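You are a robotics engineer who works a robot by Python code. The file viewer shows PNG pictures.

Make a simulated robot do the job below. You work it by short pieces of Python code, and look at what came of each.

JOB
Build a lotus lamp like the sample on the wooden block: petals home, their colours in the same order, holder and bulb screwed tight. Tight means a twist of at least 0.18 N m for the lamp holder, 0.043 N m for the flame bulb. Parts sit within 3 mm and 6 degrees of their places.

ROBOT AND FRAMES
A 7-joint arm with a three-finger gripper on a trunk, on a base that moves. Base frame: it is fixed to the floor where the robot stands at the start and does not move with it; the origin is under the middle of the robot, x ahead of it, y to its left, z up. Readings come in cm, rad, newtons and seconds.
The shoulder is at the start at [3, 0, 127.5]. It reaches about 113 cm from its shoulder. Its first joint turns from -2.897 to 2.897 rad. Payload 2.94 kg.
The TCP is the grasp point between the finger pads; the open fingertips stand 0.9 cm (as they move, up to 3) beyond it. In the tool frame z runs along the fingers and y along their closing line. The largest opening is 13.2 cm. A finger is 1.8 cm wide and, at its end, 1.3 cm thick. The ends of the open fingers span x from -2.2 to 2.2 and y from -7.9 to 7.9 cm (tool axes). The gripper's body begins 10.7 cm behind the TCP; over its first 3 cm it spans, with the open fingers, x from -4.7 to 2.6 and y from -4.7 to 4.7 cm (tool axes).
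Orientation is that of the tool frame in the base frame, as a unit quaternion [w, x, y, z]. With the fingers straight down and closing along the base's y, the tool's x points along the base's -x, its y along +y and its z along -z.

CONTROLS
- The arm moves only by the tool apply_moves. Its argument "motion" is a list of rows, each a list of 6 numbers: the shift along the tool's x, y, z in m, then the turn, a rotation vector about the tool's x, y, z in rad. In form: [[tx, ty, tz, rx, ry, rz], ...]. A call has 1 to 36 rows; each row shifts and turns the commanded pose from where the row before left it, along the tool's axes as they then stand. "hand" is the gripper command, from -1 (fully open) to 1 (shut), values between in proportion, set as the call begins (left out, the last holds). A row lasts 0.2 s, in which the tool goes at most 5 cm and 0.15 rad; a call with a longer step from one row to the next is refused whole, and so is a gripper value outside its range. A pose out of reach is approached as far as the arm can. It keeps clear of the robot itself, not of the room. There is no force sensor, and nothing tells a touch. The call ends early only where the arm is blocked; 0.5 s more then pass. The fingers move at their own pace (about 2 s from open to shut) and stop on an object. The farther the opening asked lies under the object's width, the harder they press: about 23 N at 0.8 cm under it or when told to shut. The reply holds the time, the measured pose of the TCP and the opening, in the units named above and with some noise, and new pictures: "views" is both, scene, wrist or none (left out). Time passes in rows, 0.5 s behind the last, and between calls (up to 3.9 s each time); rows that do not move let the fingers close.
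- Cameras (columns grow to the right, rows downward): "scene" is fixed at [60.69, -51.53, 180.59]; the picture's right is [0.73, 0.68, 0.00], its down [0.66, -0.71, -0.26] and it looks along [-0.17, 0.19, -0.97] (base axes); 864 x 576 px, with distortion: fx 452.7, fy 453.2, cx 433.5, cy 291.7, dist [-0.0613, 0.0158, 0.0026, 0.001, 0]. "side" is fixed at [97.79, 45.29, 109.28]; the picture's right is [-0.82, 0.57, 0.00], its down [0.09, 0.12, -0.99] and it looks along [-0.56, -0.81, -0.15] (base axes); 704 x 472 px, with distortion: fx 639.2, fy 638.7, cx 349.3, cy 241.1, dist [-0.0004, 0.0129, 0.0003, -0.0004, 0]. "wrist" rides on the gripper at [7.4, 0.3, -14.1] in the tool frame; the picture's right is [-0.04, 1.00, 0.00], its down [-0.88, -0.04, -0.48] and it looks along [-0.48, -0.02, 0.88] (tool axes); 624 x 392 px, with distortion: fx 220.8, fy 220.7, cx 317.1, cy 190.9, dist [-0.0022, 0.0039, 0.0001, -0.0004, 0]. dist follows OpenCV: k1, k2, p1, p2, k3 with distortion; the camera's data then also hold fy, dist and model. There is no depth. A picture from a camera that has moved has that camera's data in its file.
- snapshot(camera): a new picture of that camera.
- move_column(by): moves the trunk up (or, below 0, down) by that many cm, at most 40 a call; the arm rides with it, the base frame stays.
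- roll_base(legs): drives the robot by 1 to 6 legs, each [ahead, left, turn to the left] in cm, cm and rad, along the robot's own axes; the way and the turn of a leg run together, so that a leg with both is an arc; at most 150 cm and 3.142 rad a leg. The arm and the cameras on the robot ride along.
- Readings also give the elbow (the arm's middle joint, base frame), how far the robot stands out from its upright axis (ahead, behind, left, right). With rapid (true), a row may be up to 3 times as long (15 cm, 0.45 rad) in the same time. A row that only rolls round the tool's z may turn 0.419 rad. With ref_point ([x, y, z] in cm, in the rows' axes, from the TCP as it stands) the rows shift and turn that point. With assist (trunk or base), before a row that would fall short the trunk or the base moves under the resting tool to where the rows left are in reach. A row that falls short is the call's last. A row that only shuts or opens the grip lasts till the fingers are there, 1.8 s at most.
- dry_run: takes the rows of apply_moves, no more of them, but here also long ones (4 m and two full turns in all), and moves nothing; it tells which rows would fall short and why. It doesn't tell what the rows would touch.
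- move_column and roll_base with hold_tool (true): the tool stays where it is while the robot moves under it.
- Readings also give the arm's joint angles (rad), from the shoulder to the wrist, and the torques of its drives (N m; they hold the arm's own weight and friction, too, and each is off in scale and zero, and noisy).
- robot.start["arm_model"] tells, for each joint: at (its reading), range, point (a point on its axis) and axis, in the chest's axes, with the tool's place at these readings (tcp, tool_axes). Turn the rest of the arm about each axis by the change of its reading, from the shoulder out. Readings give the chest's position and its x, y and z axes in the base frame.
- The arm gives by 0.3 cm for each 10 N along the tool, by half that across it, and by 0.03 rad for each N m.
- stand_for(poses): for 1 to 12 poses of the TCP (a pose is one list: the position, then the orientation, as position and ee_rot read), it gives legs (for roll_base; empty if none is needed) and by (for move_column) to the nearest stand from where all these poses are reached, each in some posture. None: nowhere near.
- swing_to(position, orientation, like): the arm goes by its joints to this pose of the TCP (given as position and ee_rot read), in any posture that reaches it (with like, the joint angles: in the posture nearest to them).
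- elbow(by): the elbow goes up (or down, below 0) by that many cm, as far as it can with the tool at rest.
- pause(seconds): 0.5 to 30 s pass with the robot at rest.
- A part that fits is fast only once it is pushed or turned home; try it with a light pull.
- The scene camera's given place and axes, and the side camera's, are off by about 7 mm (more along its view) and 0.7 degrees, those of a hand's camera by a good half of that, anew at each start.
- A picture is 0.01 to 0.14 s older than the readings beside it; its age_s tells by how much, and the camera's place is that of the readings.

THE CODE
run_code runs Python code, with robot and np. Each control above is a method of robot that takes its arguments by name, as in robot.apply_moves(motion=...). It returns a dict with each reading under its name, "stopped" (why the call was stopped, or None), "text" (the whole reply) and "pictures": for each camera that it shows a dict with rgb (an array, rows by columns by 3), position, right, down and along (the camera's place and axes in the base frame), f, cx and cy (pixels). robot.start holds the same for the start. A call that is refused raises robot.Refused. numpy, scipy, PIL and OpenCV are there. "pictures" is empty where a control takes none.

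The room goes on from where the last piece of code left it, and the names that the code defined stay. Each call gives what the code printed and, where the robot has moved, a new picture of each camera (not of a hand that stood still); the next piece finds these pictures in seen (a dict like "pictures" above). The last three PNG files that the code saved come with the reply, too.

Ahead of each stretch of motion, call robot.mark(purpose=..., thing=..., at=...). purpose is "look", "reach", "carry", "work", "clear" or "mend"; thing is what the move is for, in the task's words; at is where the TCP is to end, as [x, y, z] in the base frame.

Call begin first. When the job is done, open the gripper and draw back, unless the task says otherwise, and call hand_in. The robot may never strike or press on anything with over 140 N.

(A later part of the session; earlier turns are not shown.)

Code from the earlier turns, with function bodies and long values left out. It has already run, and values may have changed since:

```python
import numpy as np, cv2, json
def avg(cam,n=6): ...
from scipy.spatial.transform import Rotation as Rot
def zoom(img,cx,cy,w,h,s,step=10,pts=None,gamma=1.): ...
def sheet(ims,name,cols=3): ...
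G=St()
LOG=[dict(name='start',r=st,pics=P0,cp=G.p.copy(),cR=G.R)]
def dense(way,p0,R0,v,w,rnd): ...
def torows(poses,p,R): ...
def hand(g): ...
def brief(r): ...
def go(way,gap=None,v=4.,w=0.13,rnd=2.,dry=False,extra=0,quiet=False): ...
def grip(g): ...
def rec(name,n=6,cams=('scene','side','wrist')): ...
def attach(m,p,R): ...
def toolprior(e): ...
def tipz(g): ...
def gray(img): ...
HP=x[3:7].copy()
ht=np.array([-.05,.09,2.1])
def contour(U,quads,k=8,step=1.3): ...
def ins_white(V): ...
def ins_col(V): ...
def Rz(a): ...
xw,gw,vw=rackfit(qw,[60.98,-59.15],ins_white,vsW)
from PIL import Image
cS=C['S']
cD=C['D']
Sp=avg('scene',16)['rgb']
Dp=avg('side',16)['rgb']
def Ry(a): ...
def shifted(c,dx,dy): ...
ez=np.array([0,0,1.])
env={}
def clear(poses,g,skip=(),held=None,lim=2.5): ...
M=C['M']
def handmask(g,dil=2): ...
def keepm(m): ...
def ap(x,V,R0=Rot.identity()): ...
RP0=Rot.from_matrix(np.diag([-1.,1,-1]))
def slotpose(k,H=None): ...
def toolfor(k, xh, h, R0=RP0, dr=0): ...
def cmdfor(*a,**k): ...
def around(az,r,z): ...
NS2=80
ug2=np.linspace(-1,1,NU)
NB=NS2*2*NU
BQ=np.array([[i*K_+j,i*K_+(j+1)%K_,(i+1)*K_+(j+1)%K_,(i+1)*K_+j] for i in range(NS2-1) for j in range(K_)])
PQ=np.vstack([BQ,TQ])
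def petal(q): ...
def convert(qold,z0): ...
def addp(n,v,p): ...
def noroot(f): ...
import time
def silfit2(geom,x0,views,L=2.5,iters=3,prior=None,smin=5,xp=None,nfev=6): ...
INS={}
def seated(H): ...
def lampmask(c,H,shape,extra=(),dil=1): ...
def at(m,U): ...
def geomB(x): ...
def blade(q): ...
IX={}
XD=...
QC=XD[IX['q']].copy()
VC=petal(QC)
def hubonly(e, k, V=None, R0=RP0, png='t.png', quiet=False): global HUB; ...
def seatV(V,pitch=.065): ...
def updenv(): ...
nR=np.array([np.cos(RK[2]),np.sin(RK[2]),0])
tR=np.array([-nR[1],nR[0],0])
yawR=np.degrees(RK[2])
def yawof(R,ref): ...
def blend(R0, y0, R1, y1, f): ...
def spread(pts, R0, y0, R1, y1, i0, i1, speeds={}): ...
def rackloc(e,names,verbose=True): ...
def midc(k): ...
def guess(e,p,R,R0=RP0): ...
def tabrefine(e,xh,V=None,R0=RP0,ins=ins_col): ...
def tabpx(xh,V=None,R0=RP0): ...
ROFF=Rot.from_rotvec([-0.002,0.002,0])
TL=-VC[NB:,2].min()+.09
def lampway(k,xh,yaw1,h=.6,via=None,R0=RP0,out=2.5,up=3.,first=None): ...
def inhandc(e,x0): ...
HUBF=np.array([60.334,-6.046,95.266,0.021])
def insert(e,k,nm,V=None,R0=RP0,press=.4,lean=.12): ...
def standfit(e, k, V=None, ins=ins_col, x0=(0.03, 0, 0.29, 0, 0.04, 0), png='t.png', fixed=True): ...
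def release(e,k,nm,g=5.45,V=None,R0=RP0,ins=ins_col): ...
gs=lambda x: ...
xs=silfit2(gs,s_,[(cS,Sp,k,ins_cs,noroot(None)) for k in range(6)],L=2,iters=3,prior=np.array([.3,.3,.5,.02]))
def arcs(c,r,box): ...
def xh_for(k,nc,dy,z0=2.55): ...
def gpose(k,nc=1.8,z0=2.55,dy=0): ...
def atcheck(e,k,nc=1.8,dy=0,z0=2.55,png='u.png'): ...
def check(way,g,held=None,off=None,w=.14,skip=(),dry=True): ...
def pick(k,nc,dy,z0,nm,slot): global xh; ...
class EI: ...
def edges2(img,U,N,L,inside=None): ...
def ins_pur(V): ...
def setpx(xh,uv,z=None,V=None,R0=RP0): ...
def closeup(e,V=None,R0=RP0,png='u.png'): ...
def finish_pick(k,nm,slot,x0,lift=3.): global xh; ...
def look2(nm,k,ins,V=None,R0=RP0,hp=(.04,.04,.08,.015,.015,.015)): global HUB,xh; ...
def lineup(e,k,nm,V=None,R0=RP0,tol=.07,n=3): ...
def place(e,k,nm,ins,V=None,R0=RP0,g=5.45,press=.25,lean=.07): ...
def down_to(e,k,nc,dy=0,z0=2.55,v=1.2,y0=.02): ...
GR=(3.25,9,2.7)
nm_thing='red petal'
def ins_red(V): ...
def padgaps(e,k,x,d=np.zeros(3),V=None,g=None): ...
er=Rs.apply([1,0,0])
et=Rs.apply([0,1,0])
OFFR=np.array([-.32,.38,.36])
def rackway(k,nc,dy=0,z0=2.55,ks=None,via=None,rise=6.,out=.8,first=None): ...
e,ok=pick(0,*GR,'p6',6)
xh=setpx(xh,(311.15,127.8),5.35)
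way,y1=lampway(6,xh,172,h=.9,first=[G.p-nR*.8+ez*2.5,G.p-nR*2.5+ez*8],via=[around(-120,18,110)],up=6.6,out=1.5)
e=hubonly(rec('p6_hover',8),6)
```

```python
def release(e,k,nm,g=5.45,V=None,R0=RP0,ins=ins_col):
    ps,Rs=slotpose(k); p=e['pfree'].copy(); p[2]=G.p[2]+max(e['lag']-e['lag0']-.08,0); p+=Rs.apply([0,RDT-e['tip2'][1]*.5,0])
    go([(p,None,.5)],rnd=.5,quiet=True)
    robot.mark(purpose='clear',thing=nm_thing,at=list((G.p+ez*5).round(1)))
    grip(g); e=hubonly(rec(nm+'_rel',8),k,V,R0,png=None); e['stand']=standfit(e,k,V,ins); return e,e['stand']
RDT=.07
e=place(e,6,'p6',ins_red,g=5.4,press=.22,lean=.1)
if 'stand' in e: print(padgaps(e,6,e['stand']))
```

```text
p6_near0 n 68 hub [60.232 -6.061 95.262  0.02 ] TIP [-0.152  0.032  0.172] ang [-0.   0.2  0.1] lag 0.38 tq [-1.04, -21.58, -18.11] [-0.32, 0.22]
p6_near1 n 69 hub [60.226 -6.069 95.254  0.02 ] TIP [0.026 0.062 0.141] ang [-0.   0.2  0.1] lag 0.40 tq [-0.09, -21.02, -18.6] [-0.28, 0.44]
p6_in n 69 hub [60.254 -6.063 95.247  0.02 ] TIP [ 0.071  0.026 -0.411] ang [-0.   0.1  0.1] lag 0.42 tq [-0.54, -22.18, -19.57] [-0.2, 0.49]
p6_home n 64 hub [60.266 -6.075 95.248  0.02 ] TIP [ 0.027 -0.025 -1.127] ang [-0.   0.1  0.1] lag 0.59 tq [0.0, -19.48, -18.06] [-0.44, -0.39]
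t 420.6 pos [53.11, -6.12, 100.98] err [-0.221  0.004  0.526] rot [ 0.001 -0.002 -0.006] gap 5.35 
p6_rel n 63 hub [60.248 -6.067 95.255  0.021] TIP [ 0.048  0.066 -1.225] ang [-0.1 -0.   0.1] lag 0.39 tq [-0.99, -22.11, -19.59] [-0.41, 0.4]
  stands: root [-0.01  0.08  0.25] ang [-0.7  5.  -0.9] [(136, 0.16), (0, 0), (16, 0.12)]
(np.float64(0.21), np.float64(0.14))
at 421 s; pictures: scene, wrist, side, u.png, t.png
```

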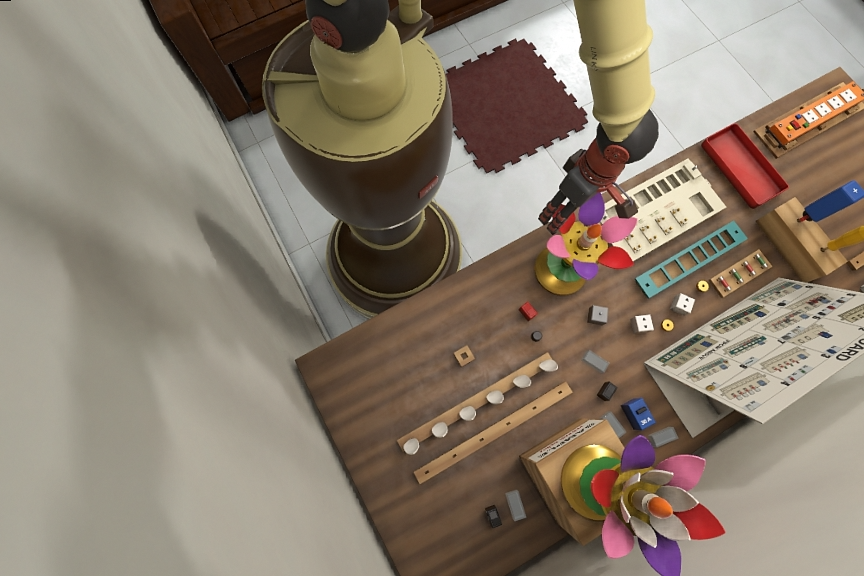

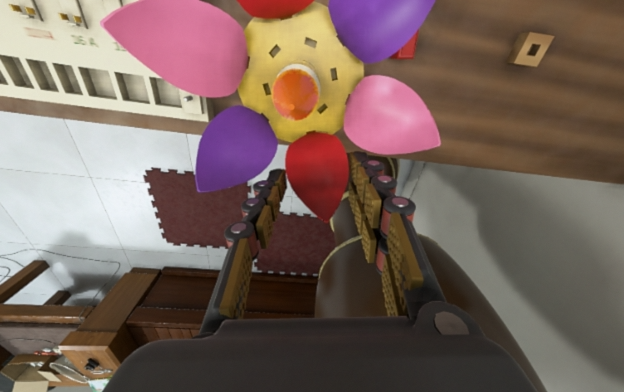

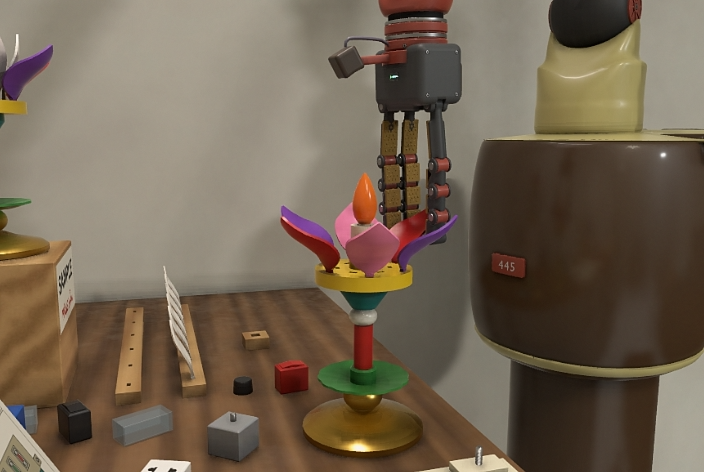

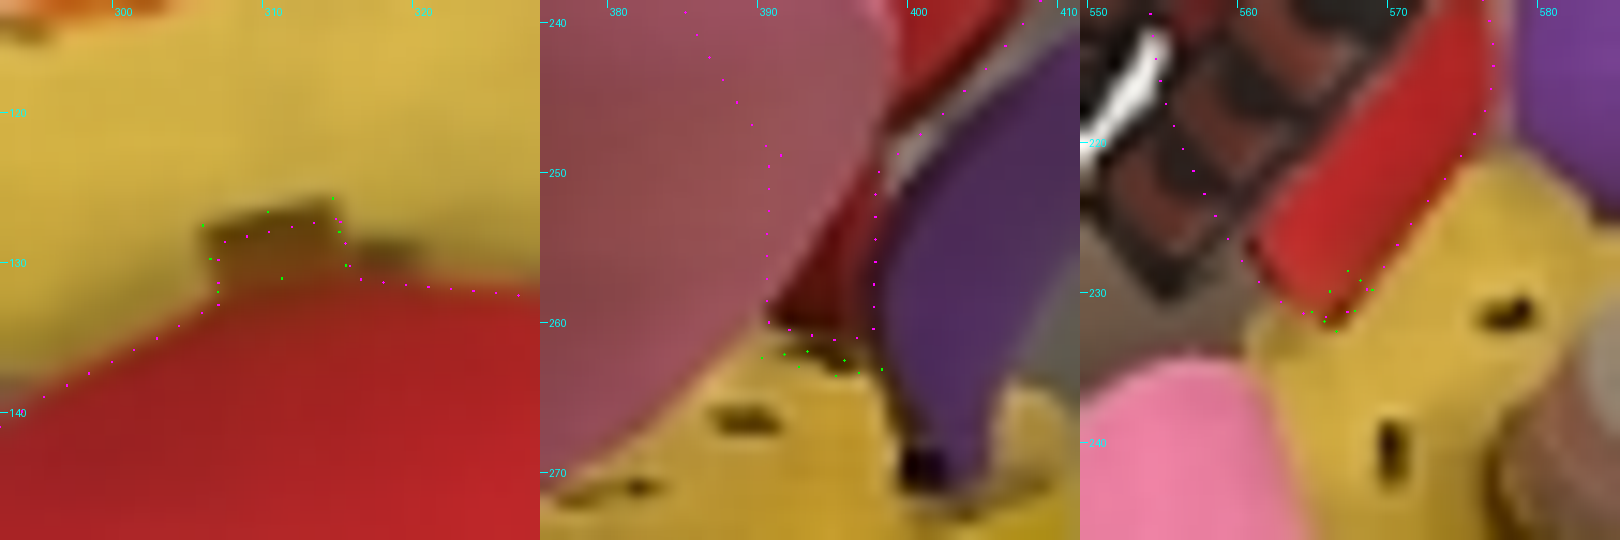

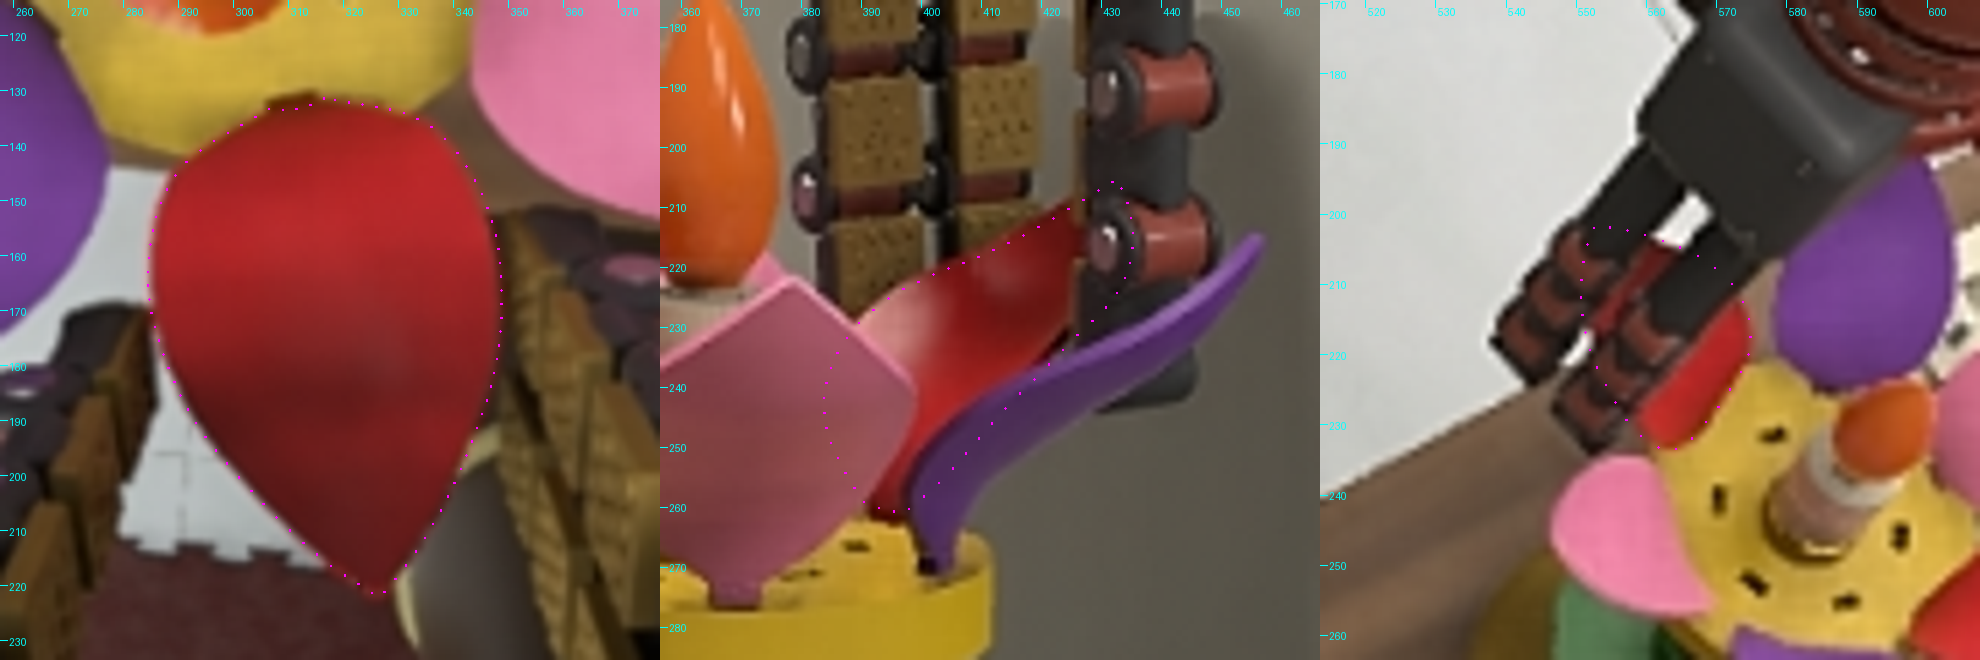

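```python
INS[6]=seatV(VC); HUB=HUBF.copy(); updenv(); eLast=e
XDd={n:XD[IX[n]].copy() for n in IX}; IXc=dict(IX)
def rackpose(x,k,IX=IXc):
    r=x[IX['rk']]; d=x[IX['r%d'%k]]; R=Rz(r[2]); return np.array([r[0],r[1],79.1+r[5]])+R.apply([0,r[3]*k+d[0],0]),R*Rot.from_rotvec([d[1],r[4]+d[2],d[3]])
Sn=e['pics']['scene']['rgb']
for nm,box in[('col rack end',(408,428,466,490)),('col rack other end',(556,576,378,392)),('white rack',(392,412,436,452))]:
    a=gray(Sp)[box[2]:box[3],box[0]:box[1]]; b=gray(Sn)[box[2]:box[3],box[0]:box[1]]; print(nm,np.round(cv2.phaseCorrelate(a.astype(np.float64),b.astype(np.float64))[0],2))
# white model
qo=xw[:20].copy(); nz=np.c_[np.r_[0,qo[:4]],qo[4:9]]; th=.068; nz=nz@np.array([[np.cos(th),np.sin(th)],[-np.sin(th),np.cos(th)]]); qo[:4]=nz[1:,0]; qo[4:9]=nz[:,1]
q0w=np.r_[convert(qo,.42),np.zeros(7),0]; q0w[22]=.24; q0w[23:27]=[QC[23],QC[24],QC[25],0.]; q0w[19:21]=[0,.1]; print(q0w.round(2))
IX={};X0=[];PR=[]
addp('q',q0w,np.r_[.3,[.12]*7,.04,[.2]*9,.04,.1,.05,.1,.03,.001,.001,.001,.04,.15,.03,[.1]*5,.01,.3]); addp('sc',xs,[.02,.02,.03,.003]); addp('sd',XDd['sd'],.7)
addp('rk',[xw[20]-.05,xw[21],xw[22],xw[23],.068,.42],[.2,.2,.01,.02,.008,.06]); addp('rd',[0,0],.6)
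for k in range(6): addp('r%d'%k,[0,0,0,0],[.03,.008,.004,.012])
vn=['p1_pre','p1_up','p2_pre','p2_up','p3_pre','p3_up','p4_at','p4_up','p5_pre','p5_up','p6_pre','p6_up','p5_hover','p2_hover','rolled']
ev={n:[x for x in LOG if x['name']==n][-1] for n in vn}
for n in vn: addp('c'+n,np.zeros(6),[.12]*3+[.002]*3)
X0=np.array(X0);PR=np.array(PR); IXw=dict(IX)
def geomW(x):
    B=blade(x[IXw['q']]).reshape(-1,3); s=x[IXw['sc']]; o=[((B+[2.688,0,0])@Rz(s[3]+np.pi/6+k*np.pi/3).as_matrix().T+s[:3],BQ) for k in range(6)]
    for k in range(6):
        p,R=rackpose(x,k,IXw); o.append((B@R.as_matrix().T+p,BQ))
    return o
def wcw(n):
    p0,R0=toolprior(ev[n]); return lambda x:attach(M,p0+x[IXw['c'+n]][:3],Rot.from_rotvec(x[IXw['c'+n]][3:])*R0)
g0=geomW(X0); vW=[(cS,Sp,6+k,ins_white,noroot(None)) for k in range(6)]
vW+=[(lambda x:shifted(cD,*x[IXw['rd']]),Dp,11,ins_white,noroot(lambda Cn,idx:Cn[:,1]>318))]
for n in vn:
    cf=wcw(n); c=cf(X0); m=handmask(ev[n]['r']['finger_gap'],2)
    if 'hover' in n: m|=lampmask(c,HUBF,(392,624),seated(HUBF),2)
    for k in range(6):
        U=c.proj(g0[6+k][0])
        if U[:,0].min()>15 and U[:,0].max()<609 and U[:,1].min()>5 and at(m,U).mean()<.3: vW.append((cf,ev[n]['pics']['wrist']['rgb'],6+k,ins_white,noroot(keepm(m))))
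print(len(vW)); t0=time.time()
XW=silfit2(geomW,X0,vW,L=3,iters=5,prior=PR)
for n in('q','rk','rd','r0','r1','r2','r3','r4','r5'): print(n,XW[IXw[n]].round(3))
print([float(np.median(abs(r)).round(2)) for r in silfit2.res if len(r)],time.time()-t0)
gm=geomW(XW); cs_=shifted(cD,*XW[IXw['sd']])
sheet([zoom(Sp,658,508,94,94,7,pts=[contour(cS.proj(V),Q)[0] for V,Q in gm[:6]]),zoom(Dp,20,65,73,73,9,pts=[contour(cs_.proj(V),Q)[0] for V,Q in gm[1:4]]),zoom(ev['p4_up']['pics']['wrist']['rgb'],365,65,165,110,4,pts=[contour(wcw('p4_up')(XW).proj(V),Q,step=2)[0] for V,Q in gm[8:10]])],'u.png')
```

```text
col rack end [-0.07  0.25]
col rack other end [-0.31  0.76]
white rack [ 0.01 -0.04]
[ 7.79 -0.1   0.3   0.45  0.48  0.11 -0.04  0.07  0.42  0.57  1.14  1.57  1.68  1.66  1.47  1.09  0.66  0.21  0.03  0.    0.1   0.    0.24  0.76
  0.36  1.18  0.    0.    0.    0.    0.    0.    0.    0.    0.    0.  ]
58
q [ 7.794  0.284 -0.131  0.52   0.62  -0.054  0.169 -0.109  0.401  0.601  1.096  1.525  1.637  1.649  1.467  1.114  0.644  0.242  0.008 -0.04   0.141
 -0.156  0.242  0.758  0.357  1.183 -0.004  0.025  0.039 -0.032 -0.32   0.02  -0.069  0.053  0.003 -0.097]
rk [ 60.831 -58.992  -0.305   6.777   0.068   0.487]
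rd [-0.558  0.528]
r0 [ 0.001 -0.002 -0.    -0.004]
r1 [ 0.003 -0.001 -0.    -0.004]
r2 [-0.    -0.002 -0.    -0.005]
r3 [-0.002 -0.002 -0.    -0.005]
r4 [-0.007 -0.003  0.    -0.003]
r5 [ 0.005 -0.001  0.001 -0.005]
[0.11, 0.1, 0.1, 0.15, 0.15, 0.1, 0.1, 0.09, 0.09, 0.09, 0.1, 0.1, 0.1, 0.1, 0.03, 0.1, 0.11, 0.1, 0.1, 0.1, 0.1, 0.09, 0.1, 0.03, 0.1, 0.09, 0.1, 0.06, 0.1, 0.11, 0.09, 0.12, 0.1, 0.11, 0.12, 0.11, 0.09, 0.04, 0.1, 0.1, 0.1, 0.09, 0.09, 0.09, 0.06, 0.04, 0.12, 0.09, 0.09, 0.11, 0.1, 0.06, 0.14, 0.14, 0.11, 0.1, 0.11, 0.05] 11.504094362258911
at 421 s; pictures: u.png
```

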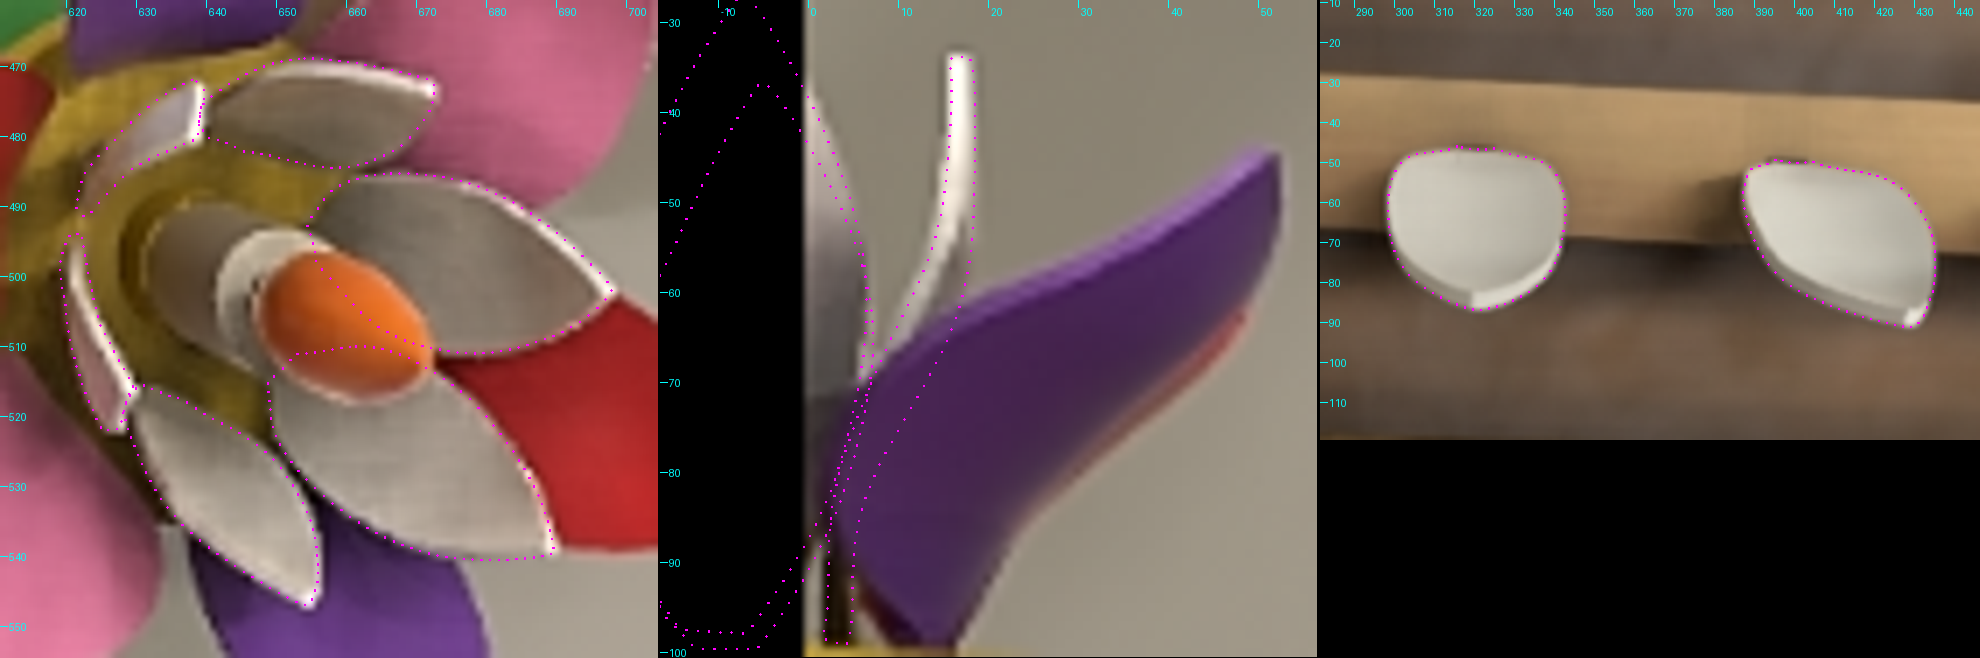

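```python
import inspect
print(TL,RP0.as_matrix().round(3),ht,HP,ROFF.as_rotvec(),xh)
```

```text
1.2734392184472156 [[-1.  0.  0.]
 [ 0.  1.  0.]
 [ 0.  0. -1.]] [-0.05  0.09  2.1 ] [4.18  2.688 0.822 0.423] [-0.002  0.002  0.   ] [ 3.138 -0.356  5.35  -0.027  0.058  0.163]
at 421 s; pictures: none, as the robot has not moved
```

```python
VW=petal(XW[IXw['q']])
for k in range(6):
    p,R=rackpose(XW,k,IXw); env['w%d'%k]=p+R.apply(VW[:NB]); print(k,p.round(2),R.as_euler('ZYX',degrees=True).round(1))
HUB=HUBF.copy(); updenv()
print(list(env.keys()),INS.keys(),NB,NS2,len(ug2))
B=VW[:NB].reshape(NS2,-1,3); nu=len(ug2)
for i in range(0,NS2,max(1,NS2//20)):
    print(i,'mid',((B[i,nu//2]+B[i,-1-nu//2])/2).round(2),'edge',((B[i,0]+B[i,-1])/2).round(2),'th',np.linalg.norm(B[i,nu//2]-B[i,-1-nu//2]).round(2))
print(VW[NB:].min(0),VW[NB:].max(0))
S_=robot.snapshot(camera='scene'); 
pics={c:avg(c,4) for c in('scene','side','wrist')}
sheet([Image.fromarray(pics['scene']['rgb']),Image.fromarray(pics['side']['rgb']),Image.fromarray(pics['wrist']['rgb'])],'a.png',2)
u=cD.proj(HUBF[:3]+ez*4); a=zoom(pics['side']['rgb'],u[0],u[1],240,180,4)
u=cS.proj(env['w2'].mean(0)); b=zoom(pics['scene']['rgb'],u[0],u[1],240,180,4)
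sheet([a,b],'b.png',2)
```

```text
0 [ 60.83 -58.99  79.59] [-17.7   3.9  -0.1]
1 [ 62.87 -52.53  79.59] [-17.7   3.9  -0.1]
2 [ 64.91 -46.07  79.59] [-17.8   3.9  -0.1]
3 [ 66.95 -39.6   79.59] [-17.8   3.9  -0.1]
4 [ 68.98 -33.15  79.59] [-17.7   3.9  -0.2]
5 [ 71.02 -26.67  79.59] [-17.8   3.9  -0.1]
['sample', 'block', 'w0', 'w1', 'w2', 'w3', 'w4', 'w5', 'lamp', 's2', 's8', 's4', 's10', 's0', 's6'] dict_keys([2, 8, 4, 10, 0, 6]) 1440 80 9
0 mid [-0.  0.  0.] edge [-0.05 -0.4   0.01] th 0.24
4 mid [0.07 0.   0.39] edge [ 0.05 -0.66  0.39] th 0.24
8 mid [0.11 0.   0.78] edge [ 0.09 -0.93  0.78] th 0.24
12 mid [0.15 0.   1.17] edge [ 0.13 -1.16  1.17] th 0.24
16 mid [0.23 0.   1.56] edge [ 0.2  -1.35  1.56] th 0.24
20 mid [0.35 0.   1.93] edge [ 0.3  -1.48  1.95] th 0.24
24 mid [0.52 0.   2.29] edge [ 0.43 -1.56  2.32] th 0.24
28 mid [0.71 0.   2.64] edge [ 0.57 -1.61  2.69] th 0.24
32 mid [0.91 0.   2.98] edge [ 0.73 -1.63  3.05] th 0.24
36 mid [1.11 0.   3.32] edge [ 0.89 -1.64  3.4 ] th 0.24
40 mid [1.3  0.   3.66] edge [ 1.06 -1.61  3.74] th 0.24
44 mid [1.47 0.   4.02] edge [ 1.23 -1.56  4.08] th 0.24
48 mid [1.61 0.   4.38] edge [ 1.4  -1.47  4.42] th 0.24
52 mid [1.72 0.   4.76] edge [ 1.54 -1.36  4.78] th 0.24
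56 mid [1.8  0.   5.15] edge [ 1.66 -1.22  5.15] th 0.24
60 mid [1.85 0.   5.54] edge [ 1.75 -1.06  5.54] th 0.24
64 mid [1.89 0.   5.94] edge [ 1.82 -0.88  5.93] th 0.24
68 mid [1.92 0.   6.33] edge [ 1.87 -0.68  6.33] th 0.24
72 mid [1.95 0.   6.72] edge [ 1.92 -0.46  6.72] th 0.24
76 mid [1.97 0.   7.12] edge [ 1.95 -0.21  7.11] th 0.24
[-0.179 -0.379 -1.183] [0.179 0.379 0.02 ]
at 421 s; pictures: a.png, b.png
```

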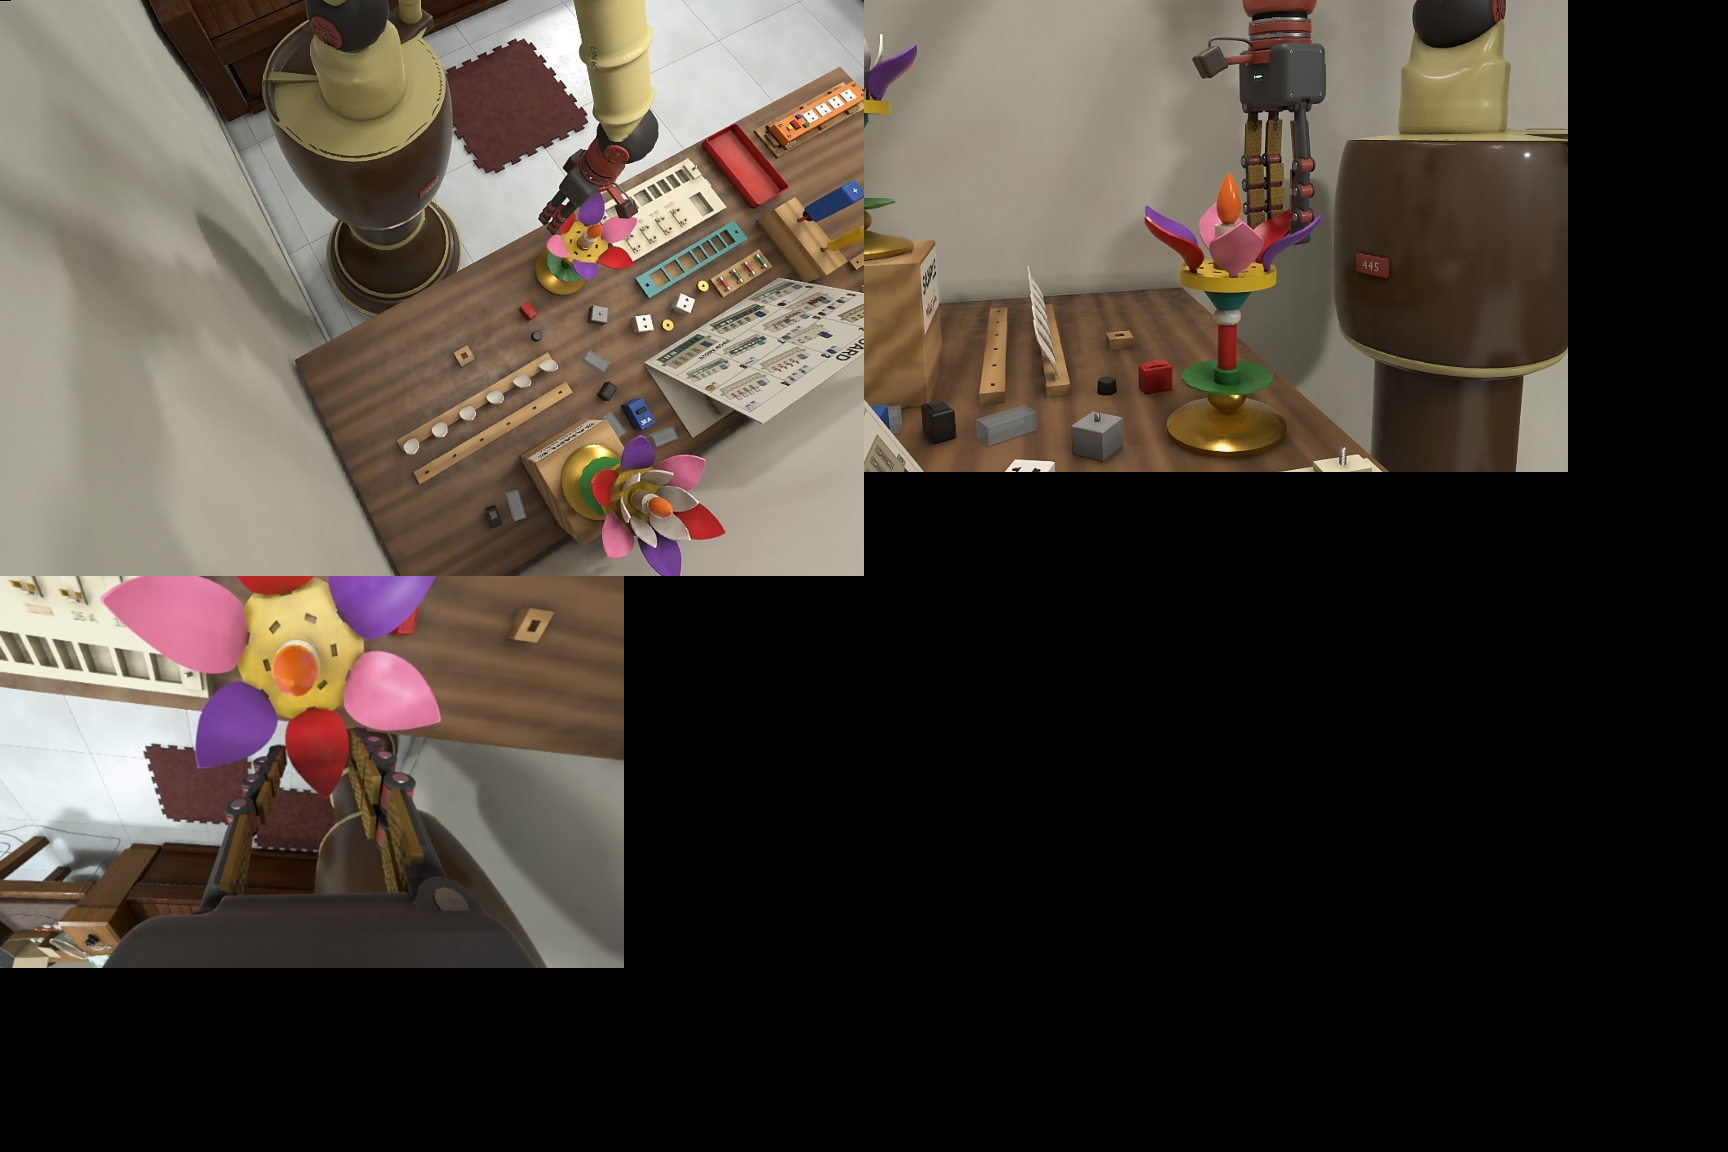

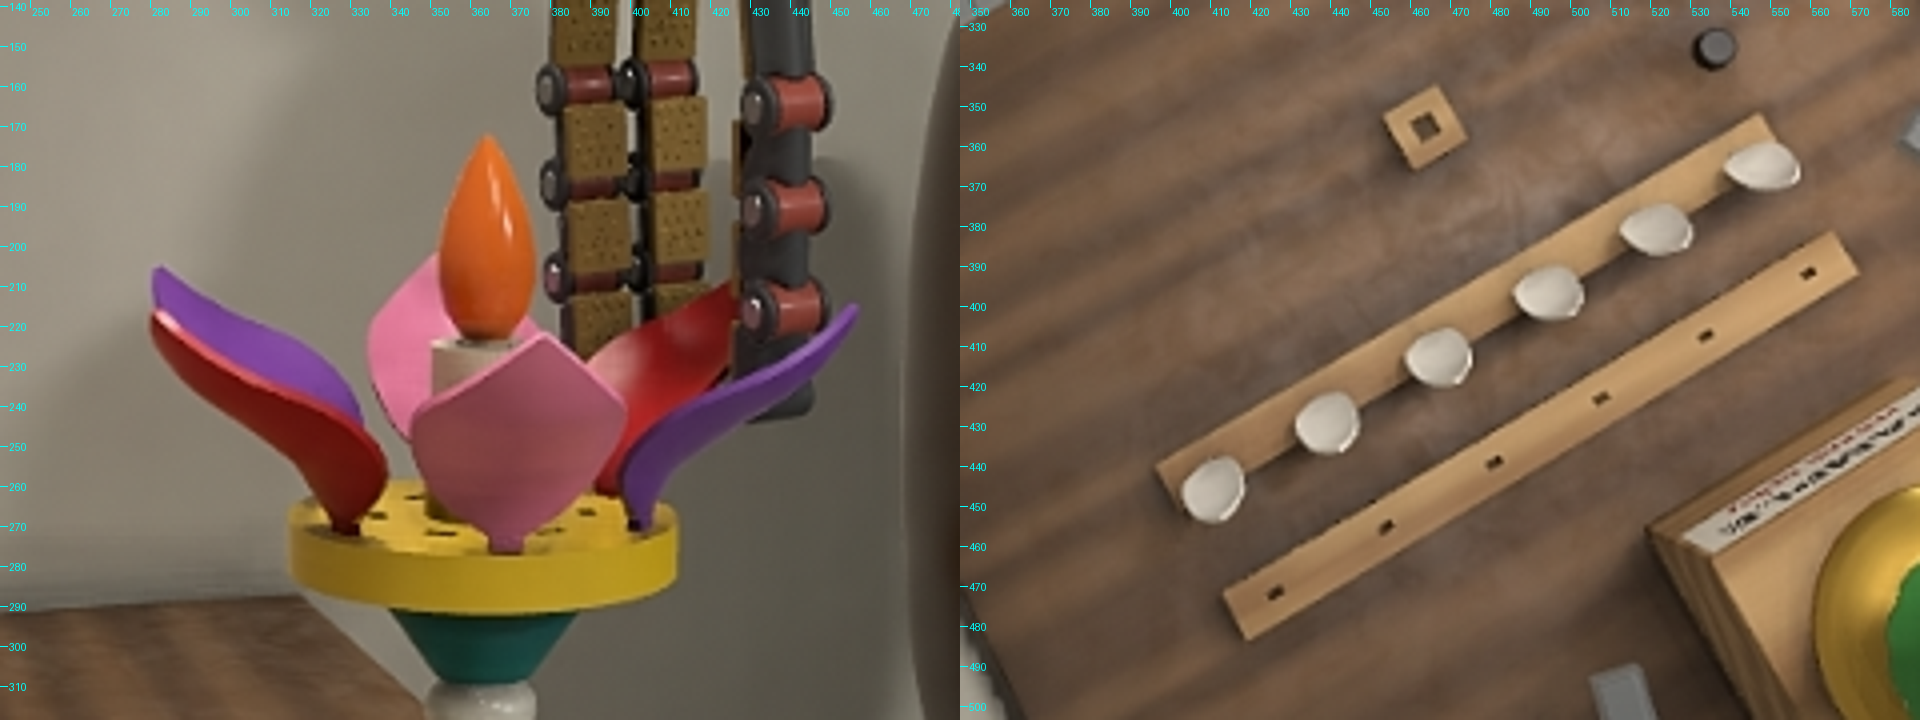

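```python
R00=Rot.from_matrix([[0,1,0],[1,0,0],[0,0,-1]])
def pinch(al,z0):
    V=Ry(-al).apply(VW[:NB]); zc=Ry(-al).apply([1.8,0,z0])[2]; V=V[V[:,2]>zc]
    # dense across the width
    Bq=Ry(-al).apply(VW[:NB]).reshape(NS2,-1,3); s=np.linspace(0,1,6)[:,None,None,None]; D=(Bq[None]*(1-s)+np.roll(Bq,1,1)[None]*s).reshape(-1,3); D=D[D[:,2]>zc]
    a=D[np.abs(D[:,1])<.9,0].min(); b=D[np.abs(D[:,1])>.4,0].max(); return b-a,(a+b)/2,zc
for z0 in (4.8,5.0,5.2,5.5):
    als=np.radians(np.arange(2,14,.25)); w=[pinch(a,z0)[0] for a in als]; i=np.argmin(w); print(z0,np.degrees(als[i]),np.round(pinch(als[i],z0),3))
print([ (j.get('range') if isinstance(j,dict) else j) for j in (robot.start['arm_model']['joints'] if isinstance(robot.start['arm_model'],dict) and 'joints' in robot.start['arm_model'] else [])])
print(G.last['text'])
ALW=np.radians(6.5); Z0W=5.1
RW0=R00*Ry(-ALW); w_,nc_,zc_=pinch(ALW,Z0W)
XHW=np.r_[np.array([ht[0],.02,tipz(.25)])-R00.apply([nc_,0,zc_]),0,0,0]; print('XHW',XHW, 'tab tip',ap(XHW,np.array([[0,0,-1.18]]),RW0))
envsave=dict(env); INSs=dict(INS)
for k in (1,3,5,7,9,11): INS[k]=seatV(VW)
updenv()
for k in (1,3,5,7,9,11):
    p,R=toolfor(k,XHW,.29,RW0); print(k,p.round(2),round(yawof(R,30),1),end=' ')
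    clear([(p,R)],2.2,skip=('s%d'%k,))
INS=INSs; env.clear(); env.update(envsave)
```

```text
4.8 6.25 [0.327 1.174 4.967]
5.0 5.75 [0.316 1.23  5.155]
5.2 5.5 [0.304 1.262 5.349]
5.5 5.0 [0.295 1.32  5.636]
[]
time: 420.6
position: [53.11, -6.12, 100.98]
ee_rot: [0.012, 0.997, -0.068, -0.029]
finger_gap: 5.35
joint angles: [-0.239, 0.15, 0.681, 1.803, -0.007, 0.567, -2.758]
joint torques: [-0.99, -22.11, -19.59, -8.23, -0.41, 0.4, 0.38]
elbow: [31.08, -11.15, 162.12]
joints allow a turn about the tool's z of: [5.76, -0.175]
trunk travel left (down, up): [-34.1, 19.9]
robot x, y, heading: [6.21, -16.6, -0.003]
stands out: [57.4, 29.2, 27.2, 27.2]
chest position: [6.53, -16.35, 127.98]
chest axes: [[1.0, 0.0006, -0.004], [-0.0006, 1.0, -0.0017], [0.004, 0.0017, 1.0]]
XHW [-0.05  -1.125  7.86   0.     0.     0.   ] tab tip [[-0.05  -0.992  9.033]]
1 [ 64.32  -3.57 103.24] -58.8 clear: lamp/single 0.85@0, s2/pair 0.88@0, s0/pair 0.88@0, s3/single 2.03@0, s11/single 2.12@0, s3/pair 2.19@0, s11/pair 2.22@0
3 [ 60.19  -1.35 103.24] 1.2 clear: lamp/single 0.85@0, s2/pair 0.88@0, s4/pair 0.88@0, s5/single 2.03@0, s1/single 2.12@0, s5/pair 2.19@0, s1/pair 2.22@0
5 [ 56.19  -3.83 103.24] 61.2 clear: lamp/single 0.85@0, s4/pair 0.88@0, s6/pair 0.88@0, s7/single 2.03@0, s3/single 2.12@0, s7/pair 2.19@0, s3/pair 2.22@0
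7 [ 56.34  -8.52 103.24] 121.2 clear: lamp/single 0.85@0, s8/pair 0.88@0, s6/pair 0.88@0, s9/single 2.03@0, s5/single 2.12@0, s9/pair 2.19@0, s5/pair 2.22@0
9 [ 60.48 -10.74 103.24] 181.2 clear: lamp/single 0.85@0, s8/pair 0.88@0, s10/pair 0.88@0, s11/single 2.03@0, s7/single 2.12@0, s11/pair 2.19@0, s7/pair 2.22@0
11 [ 64.47  -8.26 103.24] -118.8 clear: lamp/single 0.85@0, s0/pair 0.88@0, s10/pair 0.88@0, s1/single 2.03@0, s9/single 2.12@0, s1/pair 2.19@0, s9/pair 2.22@0
at 421 s; pictures: none, as the robot has not moved
```

```python
am=robot.start['arm_model']; print(am)
def drypose(p,R,y1,n=10,up=8):
    pts=[G.p.copy(),G.p+ez*8,p+ez*up,p]
    way=spread(pts,G.R,G.yaw,R,y1,1,2)
    ps_=dense(way,G.p,G.R,6,.4,0.01); print(len(ps_),robot.dry_run(motion=torows(ps_,G.p,G.R)[:36])['text'])
p,R=cmdfor(9,XHW,.29,RW0); drypose(p,R,181.2); drypose(p,R,-178.8)
p,R=cmdfor(7,XHW,.29,RW0); drypose(p,R,121.2)
p,R=cmdfor(11,XHW,.29,RW0); drypose(p,R,-118.8)
def gposeW(k,lean=np.radians(1.),xh_=None):
    xh_=XHW if xh_ is None else xh_; pp,Rp=rackpose(XW,k,IXw); piv=pp+Rp.apply([0,0,-.85]); yw=Rp.as_euler('ZYX')[0]; Rn=Rz(yw)*Ry(lean); pn=piv+Rn.apply([0,0,.85])
    Rt=Rn*(RW0*Rot.from_rotvec(xh_[3:6])).inv(); return pn-Rt.apply(xh_[:3]),Rt
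for k in range(6):
    p,R=gposeW(k); print(k,p.round(2),round(yawof(R,-90),1),end=' '); clear([(p+ez*h,R) for h in (0,3,6,12,18)],2.2,skip=('w%d'%k,),lim=5)
for k in (0,5):
    p,R=gposeW(k); drypose(p,R,-107.7,up=20)
```

```text
{'at': [1.30027, 0.22742, 0.46897, 1.8038, 0.0, 0.63966, -1.30044], 'range': [[-2.86234, 2.86234], [-1.46608, 2.05949], [-0.45379, 1.65806], [0.03491, 2.56563], [-2.86234, 2.86234], [-2.00713, 2.00713], [-3.00197, 3.00197]], 'point': [[2.83, 0.31, -17.69], [2.8, 0.36, 0.11], [4.12, -4.44, 21.91], [8.78, -21.29, 36.45], [11.79, -32.14, 28.39], [16.31, -48.39, 5.95], [16.33, -48.42, -1.05]], 'axis': [[0.0015, -0.0028, -1.0], [0.9637, 0.2672, 0.0007], [0.9637, 0.2672, 0.0007], [0.9637, 0.2672, 0.0007], [0.1611, -0.5788, -0.7994], [0.9636, 0.2672, 0.0007], [0.002, -0.0046, -1.0]], 'slides': [False, False, False, False, False, False, False], 'tcp': [16.37, -48.51, -20.85], 'tool_axes': [[-1.0, -0.0001, -0.002], [-0.0001, 1.0, -0.0046], [0.002, -0.0046, -1.0]]}
6 would fall short: row 4 (row 4: joint 7 at its end (1 is at the shoulder); short by 3.9 cm and 0.087 rad; another posture of the arm reaches the last pose; with assist the robot looks for a place from which the rows are in reach)
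19 every row is in reach
6 every row is in reach
17 every row is in reach
0 [ 62.85 -59.58  87.24] -107.7 clear: w1/pair 3.26@0, w1/single 4.42@0
1 [ 64.88 -53.12  87.24] -107.7 clear: w2/pair 3.25@0, w0/pair 3.32@0, w2/single 4.41@0, w0/single 4.51@0
2 [ 66.92 -46.66  87.24] -107.8 clear: w3/pair 3.26@0, w1/pair 3.31@0, w3/single 4.42@0, w1/single 4.51@0
3 [ 68.96 -40.2   87.24] -107.8 clear: w4/pair 3.26@0, w2/pair 3.31@0, w4/single 4.42@0, w2/single 4.50@0
4 [ 71.   -33.74  87.24] -107.7 clear: w5/pair 3.26@0, w3/pair 3.32@0, sample/wrist 4.33@1, w5/single 4.43@0, w3/single 4.50@0
5 [ 73.04 -27.27  87.24] -107.8 clear: w4/pair 3.32@0, w4/single 4.51@0
19 every row is in reach
19 every row is in reach
at 421 s; pictures: scene, wrist, side
```

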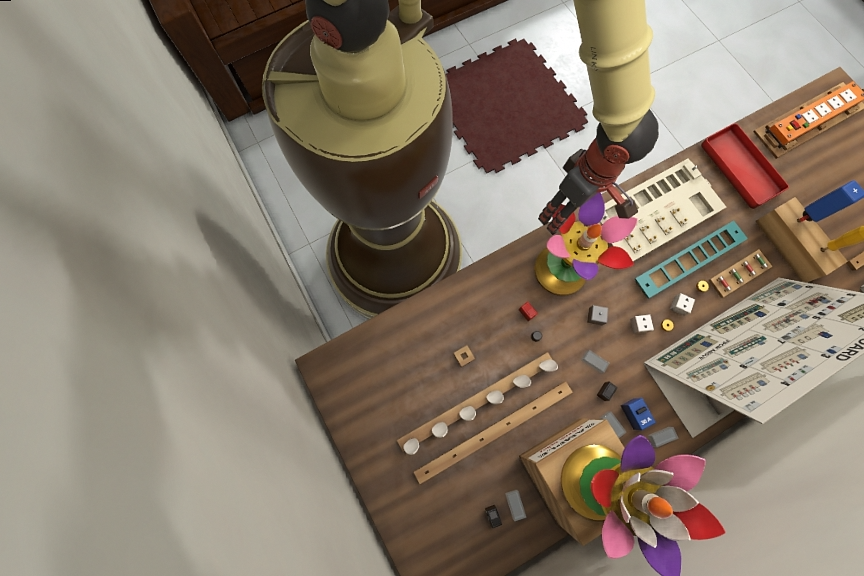

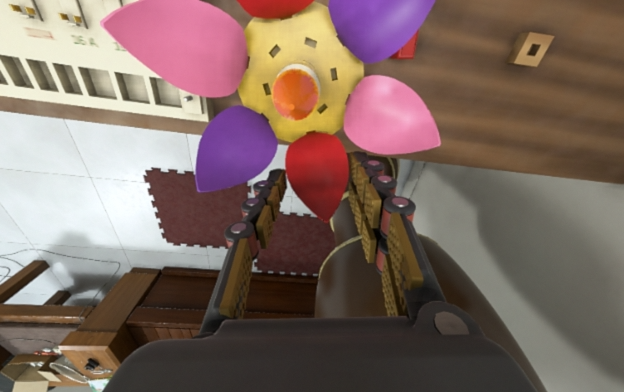

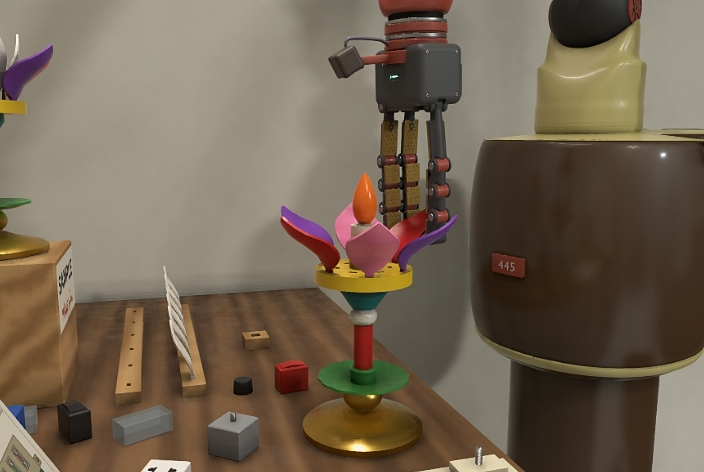

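```python
ALW=np.radians(5.8); RW0=R00*Ry(-ALW); w_,nc_,zc_=pinch(ALW,Z0W)
XHW=np.r_[np.array([ht[0],.02,tipz(.25)])-R00.apply([nc_,0,zc_]),0,0,0]
nm_thing='white petal'; RDT=0.; GW=2.2
def goW(way,gap=None,split=None,w=.14,rnd=2.):
    poses=dense(way,G.p,G.R,4.,w,rnd); rows=torows(poses,G.p,G.R); n=len(rows)
    split=split if split is not None else (n if n<=36 else (n+1)//2)
    cuts=[0,split] if split<n else [0]
    while n-cuts[-1]>36: cuts.append(cuts[-1]+36)
    for a,b in zip(cuts,cuts[1:]+[n]):
        kw={}
        if gap is not None and (a==split or len(cuts)==1): kw['hand']=hand(gap); G.gap=gap
        r=robot.apply_moves(motion=rows[a:b],**kw); G.last=r; G.p,G.R=poses[b-1]
        if r['stopped']: print(r['text']); break
    brief(r); return r
def hoverW(k,h=3.4):
    p,R=gposeW(k); return p-R.apply([0,0,h])-OFFR,Rot.from_rotvec([-.003,-.005,-.002])*R
ph,Rh=hoverW(0); y1=yawof(Rh,-107); er=slotpose(6)[1].apply([1,0,0])
pts=[G.p.copy(),G.p+ez*3+er*.1,G.p+ez*7.5+er*.8,np.array([54.,-20,108.]),ph+ez*7+tR*5-nR*1.5,ph+ez*1.6+nR*.2,ph]
way=spread(pts,G.R,G.yaw,Rh,y1,2,4,{1:1.2,2:2.5,5:3.,6:1.2})
check(way,5.4,skip=('w0',)); ps_=dense(way,G.p,G.R,4,.14,2); print(len(ps_)); clear([(p+OFFR,R) for p,R in ps_[-8:]],GW)
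print(ph,y1)
```

```text
clear: s6/pair 0.20@0, s6/single 0.26@1, s4/single 0.61@0, s8/pair 0.63@0
46 every row is in reach
46
clear: w0/pair 1.09@7, w0/single 1.62@7
[ 63.535 -60.083  90.252] -107.84634536486477
at 421 s; pictures: scene, wrist, side
```

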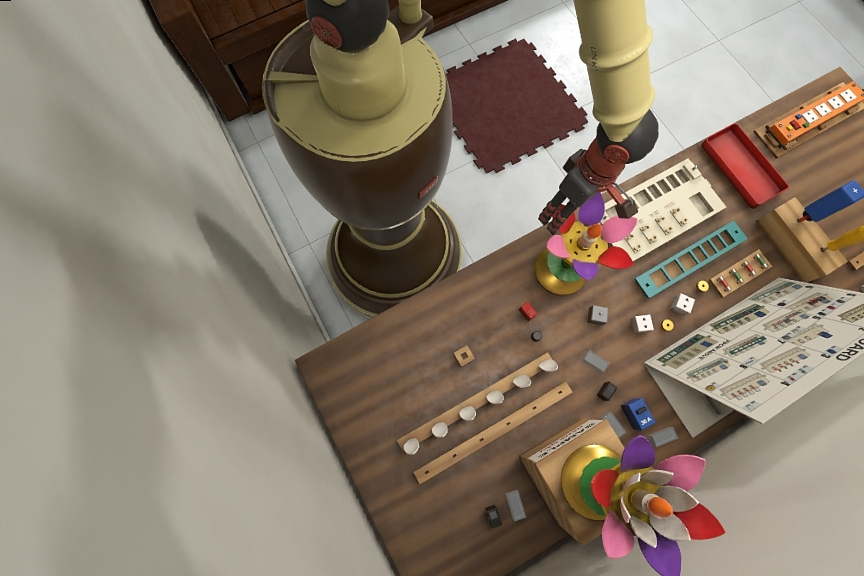

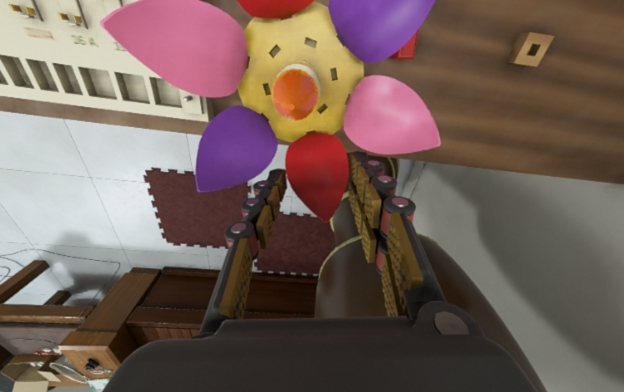

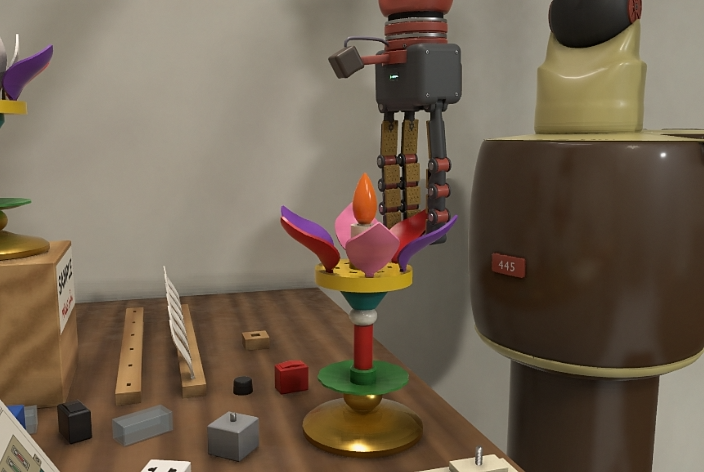

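```python
def goW(way,gap=None,split=None,w=.14,rnd=2.,mark=None):
    poses=dense(way,G.p,G.R,4.,w,rnd); rows=torows(poses,G.p,G.R); n=len(rows)
    split=split if split is not None else (n if n<=36 else (n+1)//2)
    cuts=[0,split] if split<n else [0]
    while n-cuts[-1]>36: cuts.append(cuts[-1]+36)
    for a,b in zip(cuts,cuts[1:]+[n]):
        kw={}
        if a==split or len(cuts)==1:
            if gap is not None: kw['hand']=hand(gap); G.gap=gap
            if mark: robot.mark(**mark)
        r=robot.apply_moves(motion=rows[a:b],**kw); G.last=r; G.p,G.R=poses[b-1]
        if r['stopped']: print(r['text']); break
    brief(r); return r
robot.mark(purpose='clear',thing='red petal',at=list((G.p+ez*7.5).round(1)))
goW(way,GW,split=10,mark=dict(purpose='reach',thing='white petal',at=list(gposeW(0)[0].round(1))))
print(G.yaw)
e=rec('w0_pre',8); rackloc(e,['w0','w1'])
Wi=e['pics']['wrist']['rgb']
zoom(Wi,315,130,200,200,5,pts=[contour(e['cam'].proj(V),Q,step=3)[0] for V,Q in e['gs']]).save('u.png')
pt,Rt=e['T']; p,R=gposeW(0); print('grasp pose in tool',Rt.inv().apply(p-pt),np.degrees((Rt.inv()*R).as_rotvec()))
```

```text
t 431.3 pos [63.32, -59.73, 90.56] err [-0.215  0.353  0.308] rot [ 0.006  0.008 -0.003] gap 2.18 
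171.83250264402906
rackloc [(57, 0.13), (68, 0.11)] true-cmd [-0.142  0.394  0.187] [0.008 0.    0.003] dprior [ 0.059  0.028 -0.051 -0.    -0.001  0.   ]
grasp pose in tool [-0.087 -0.194  3.247] [ 0.163 -0.345  0.081]
at 431 s; pictures: scene, wrist, side, u.png
```

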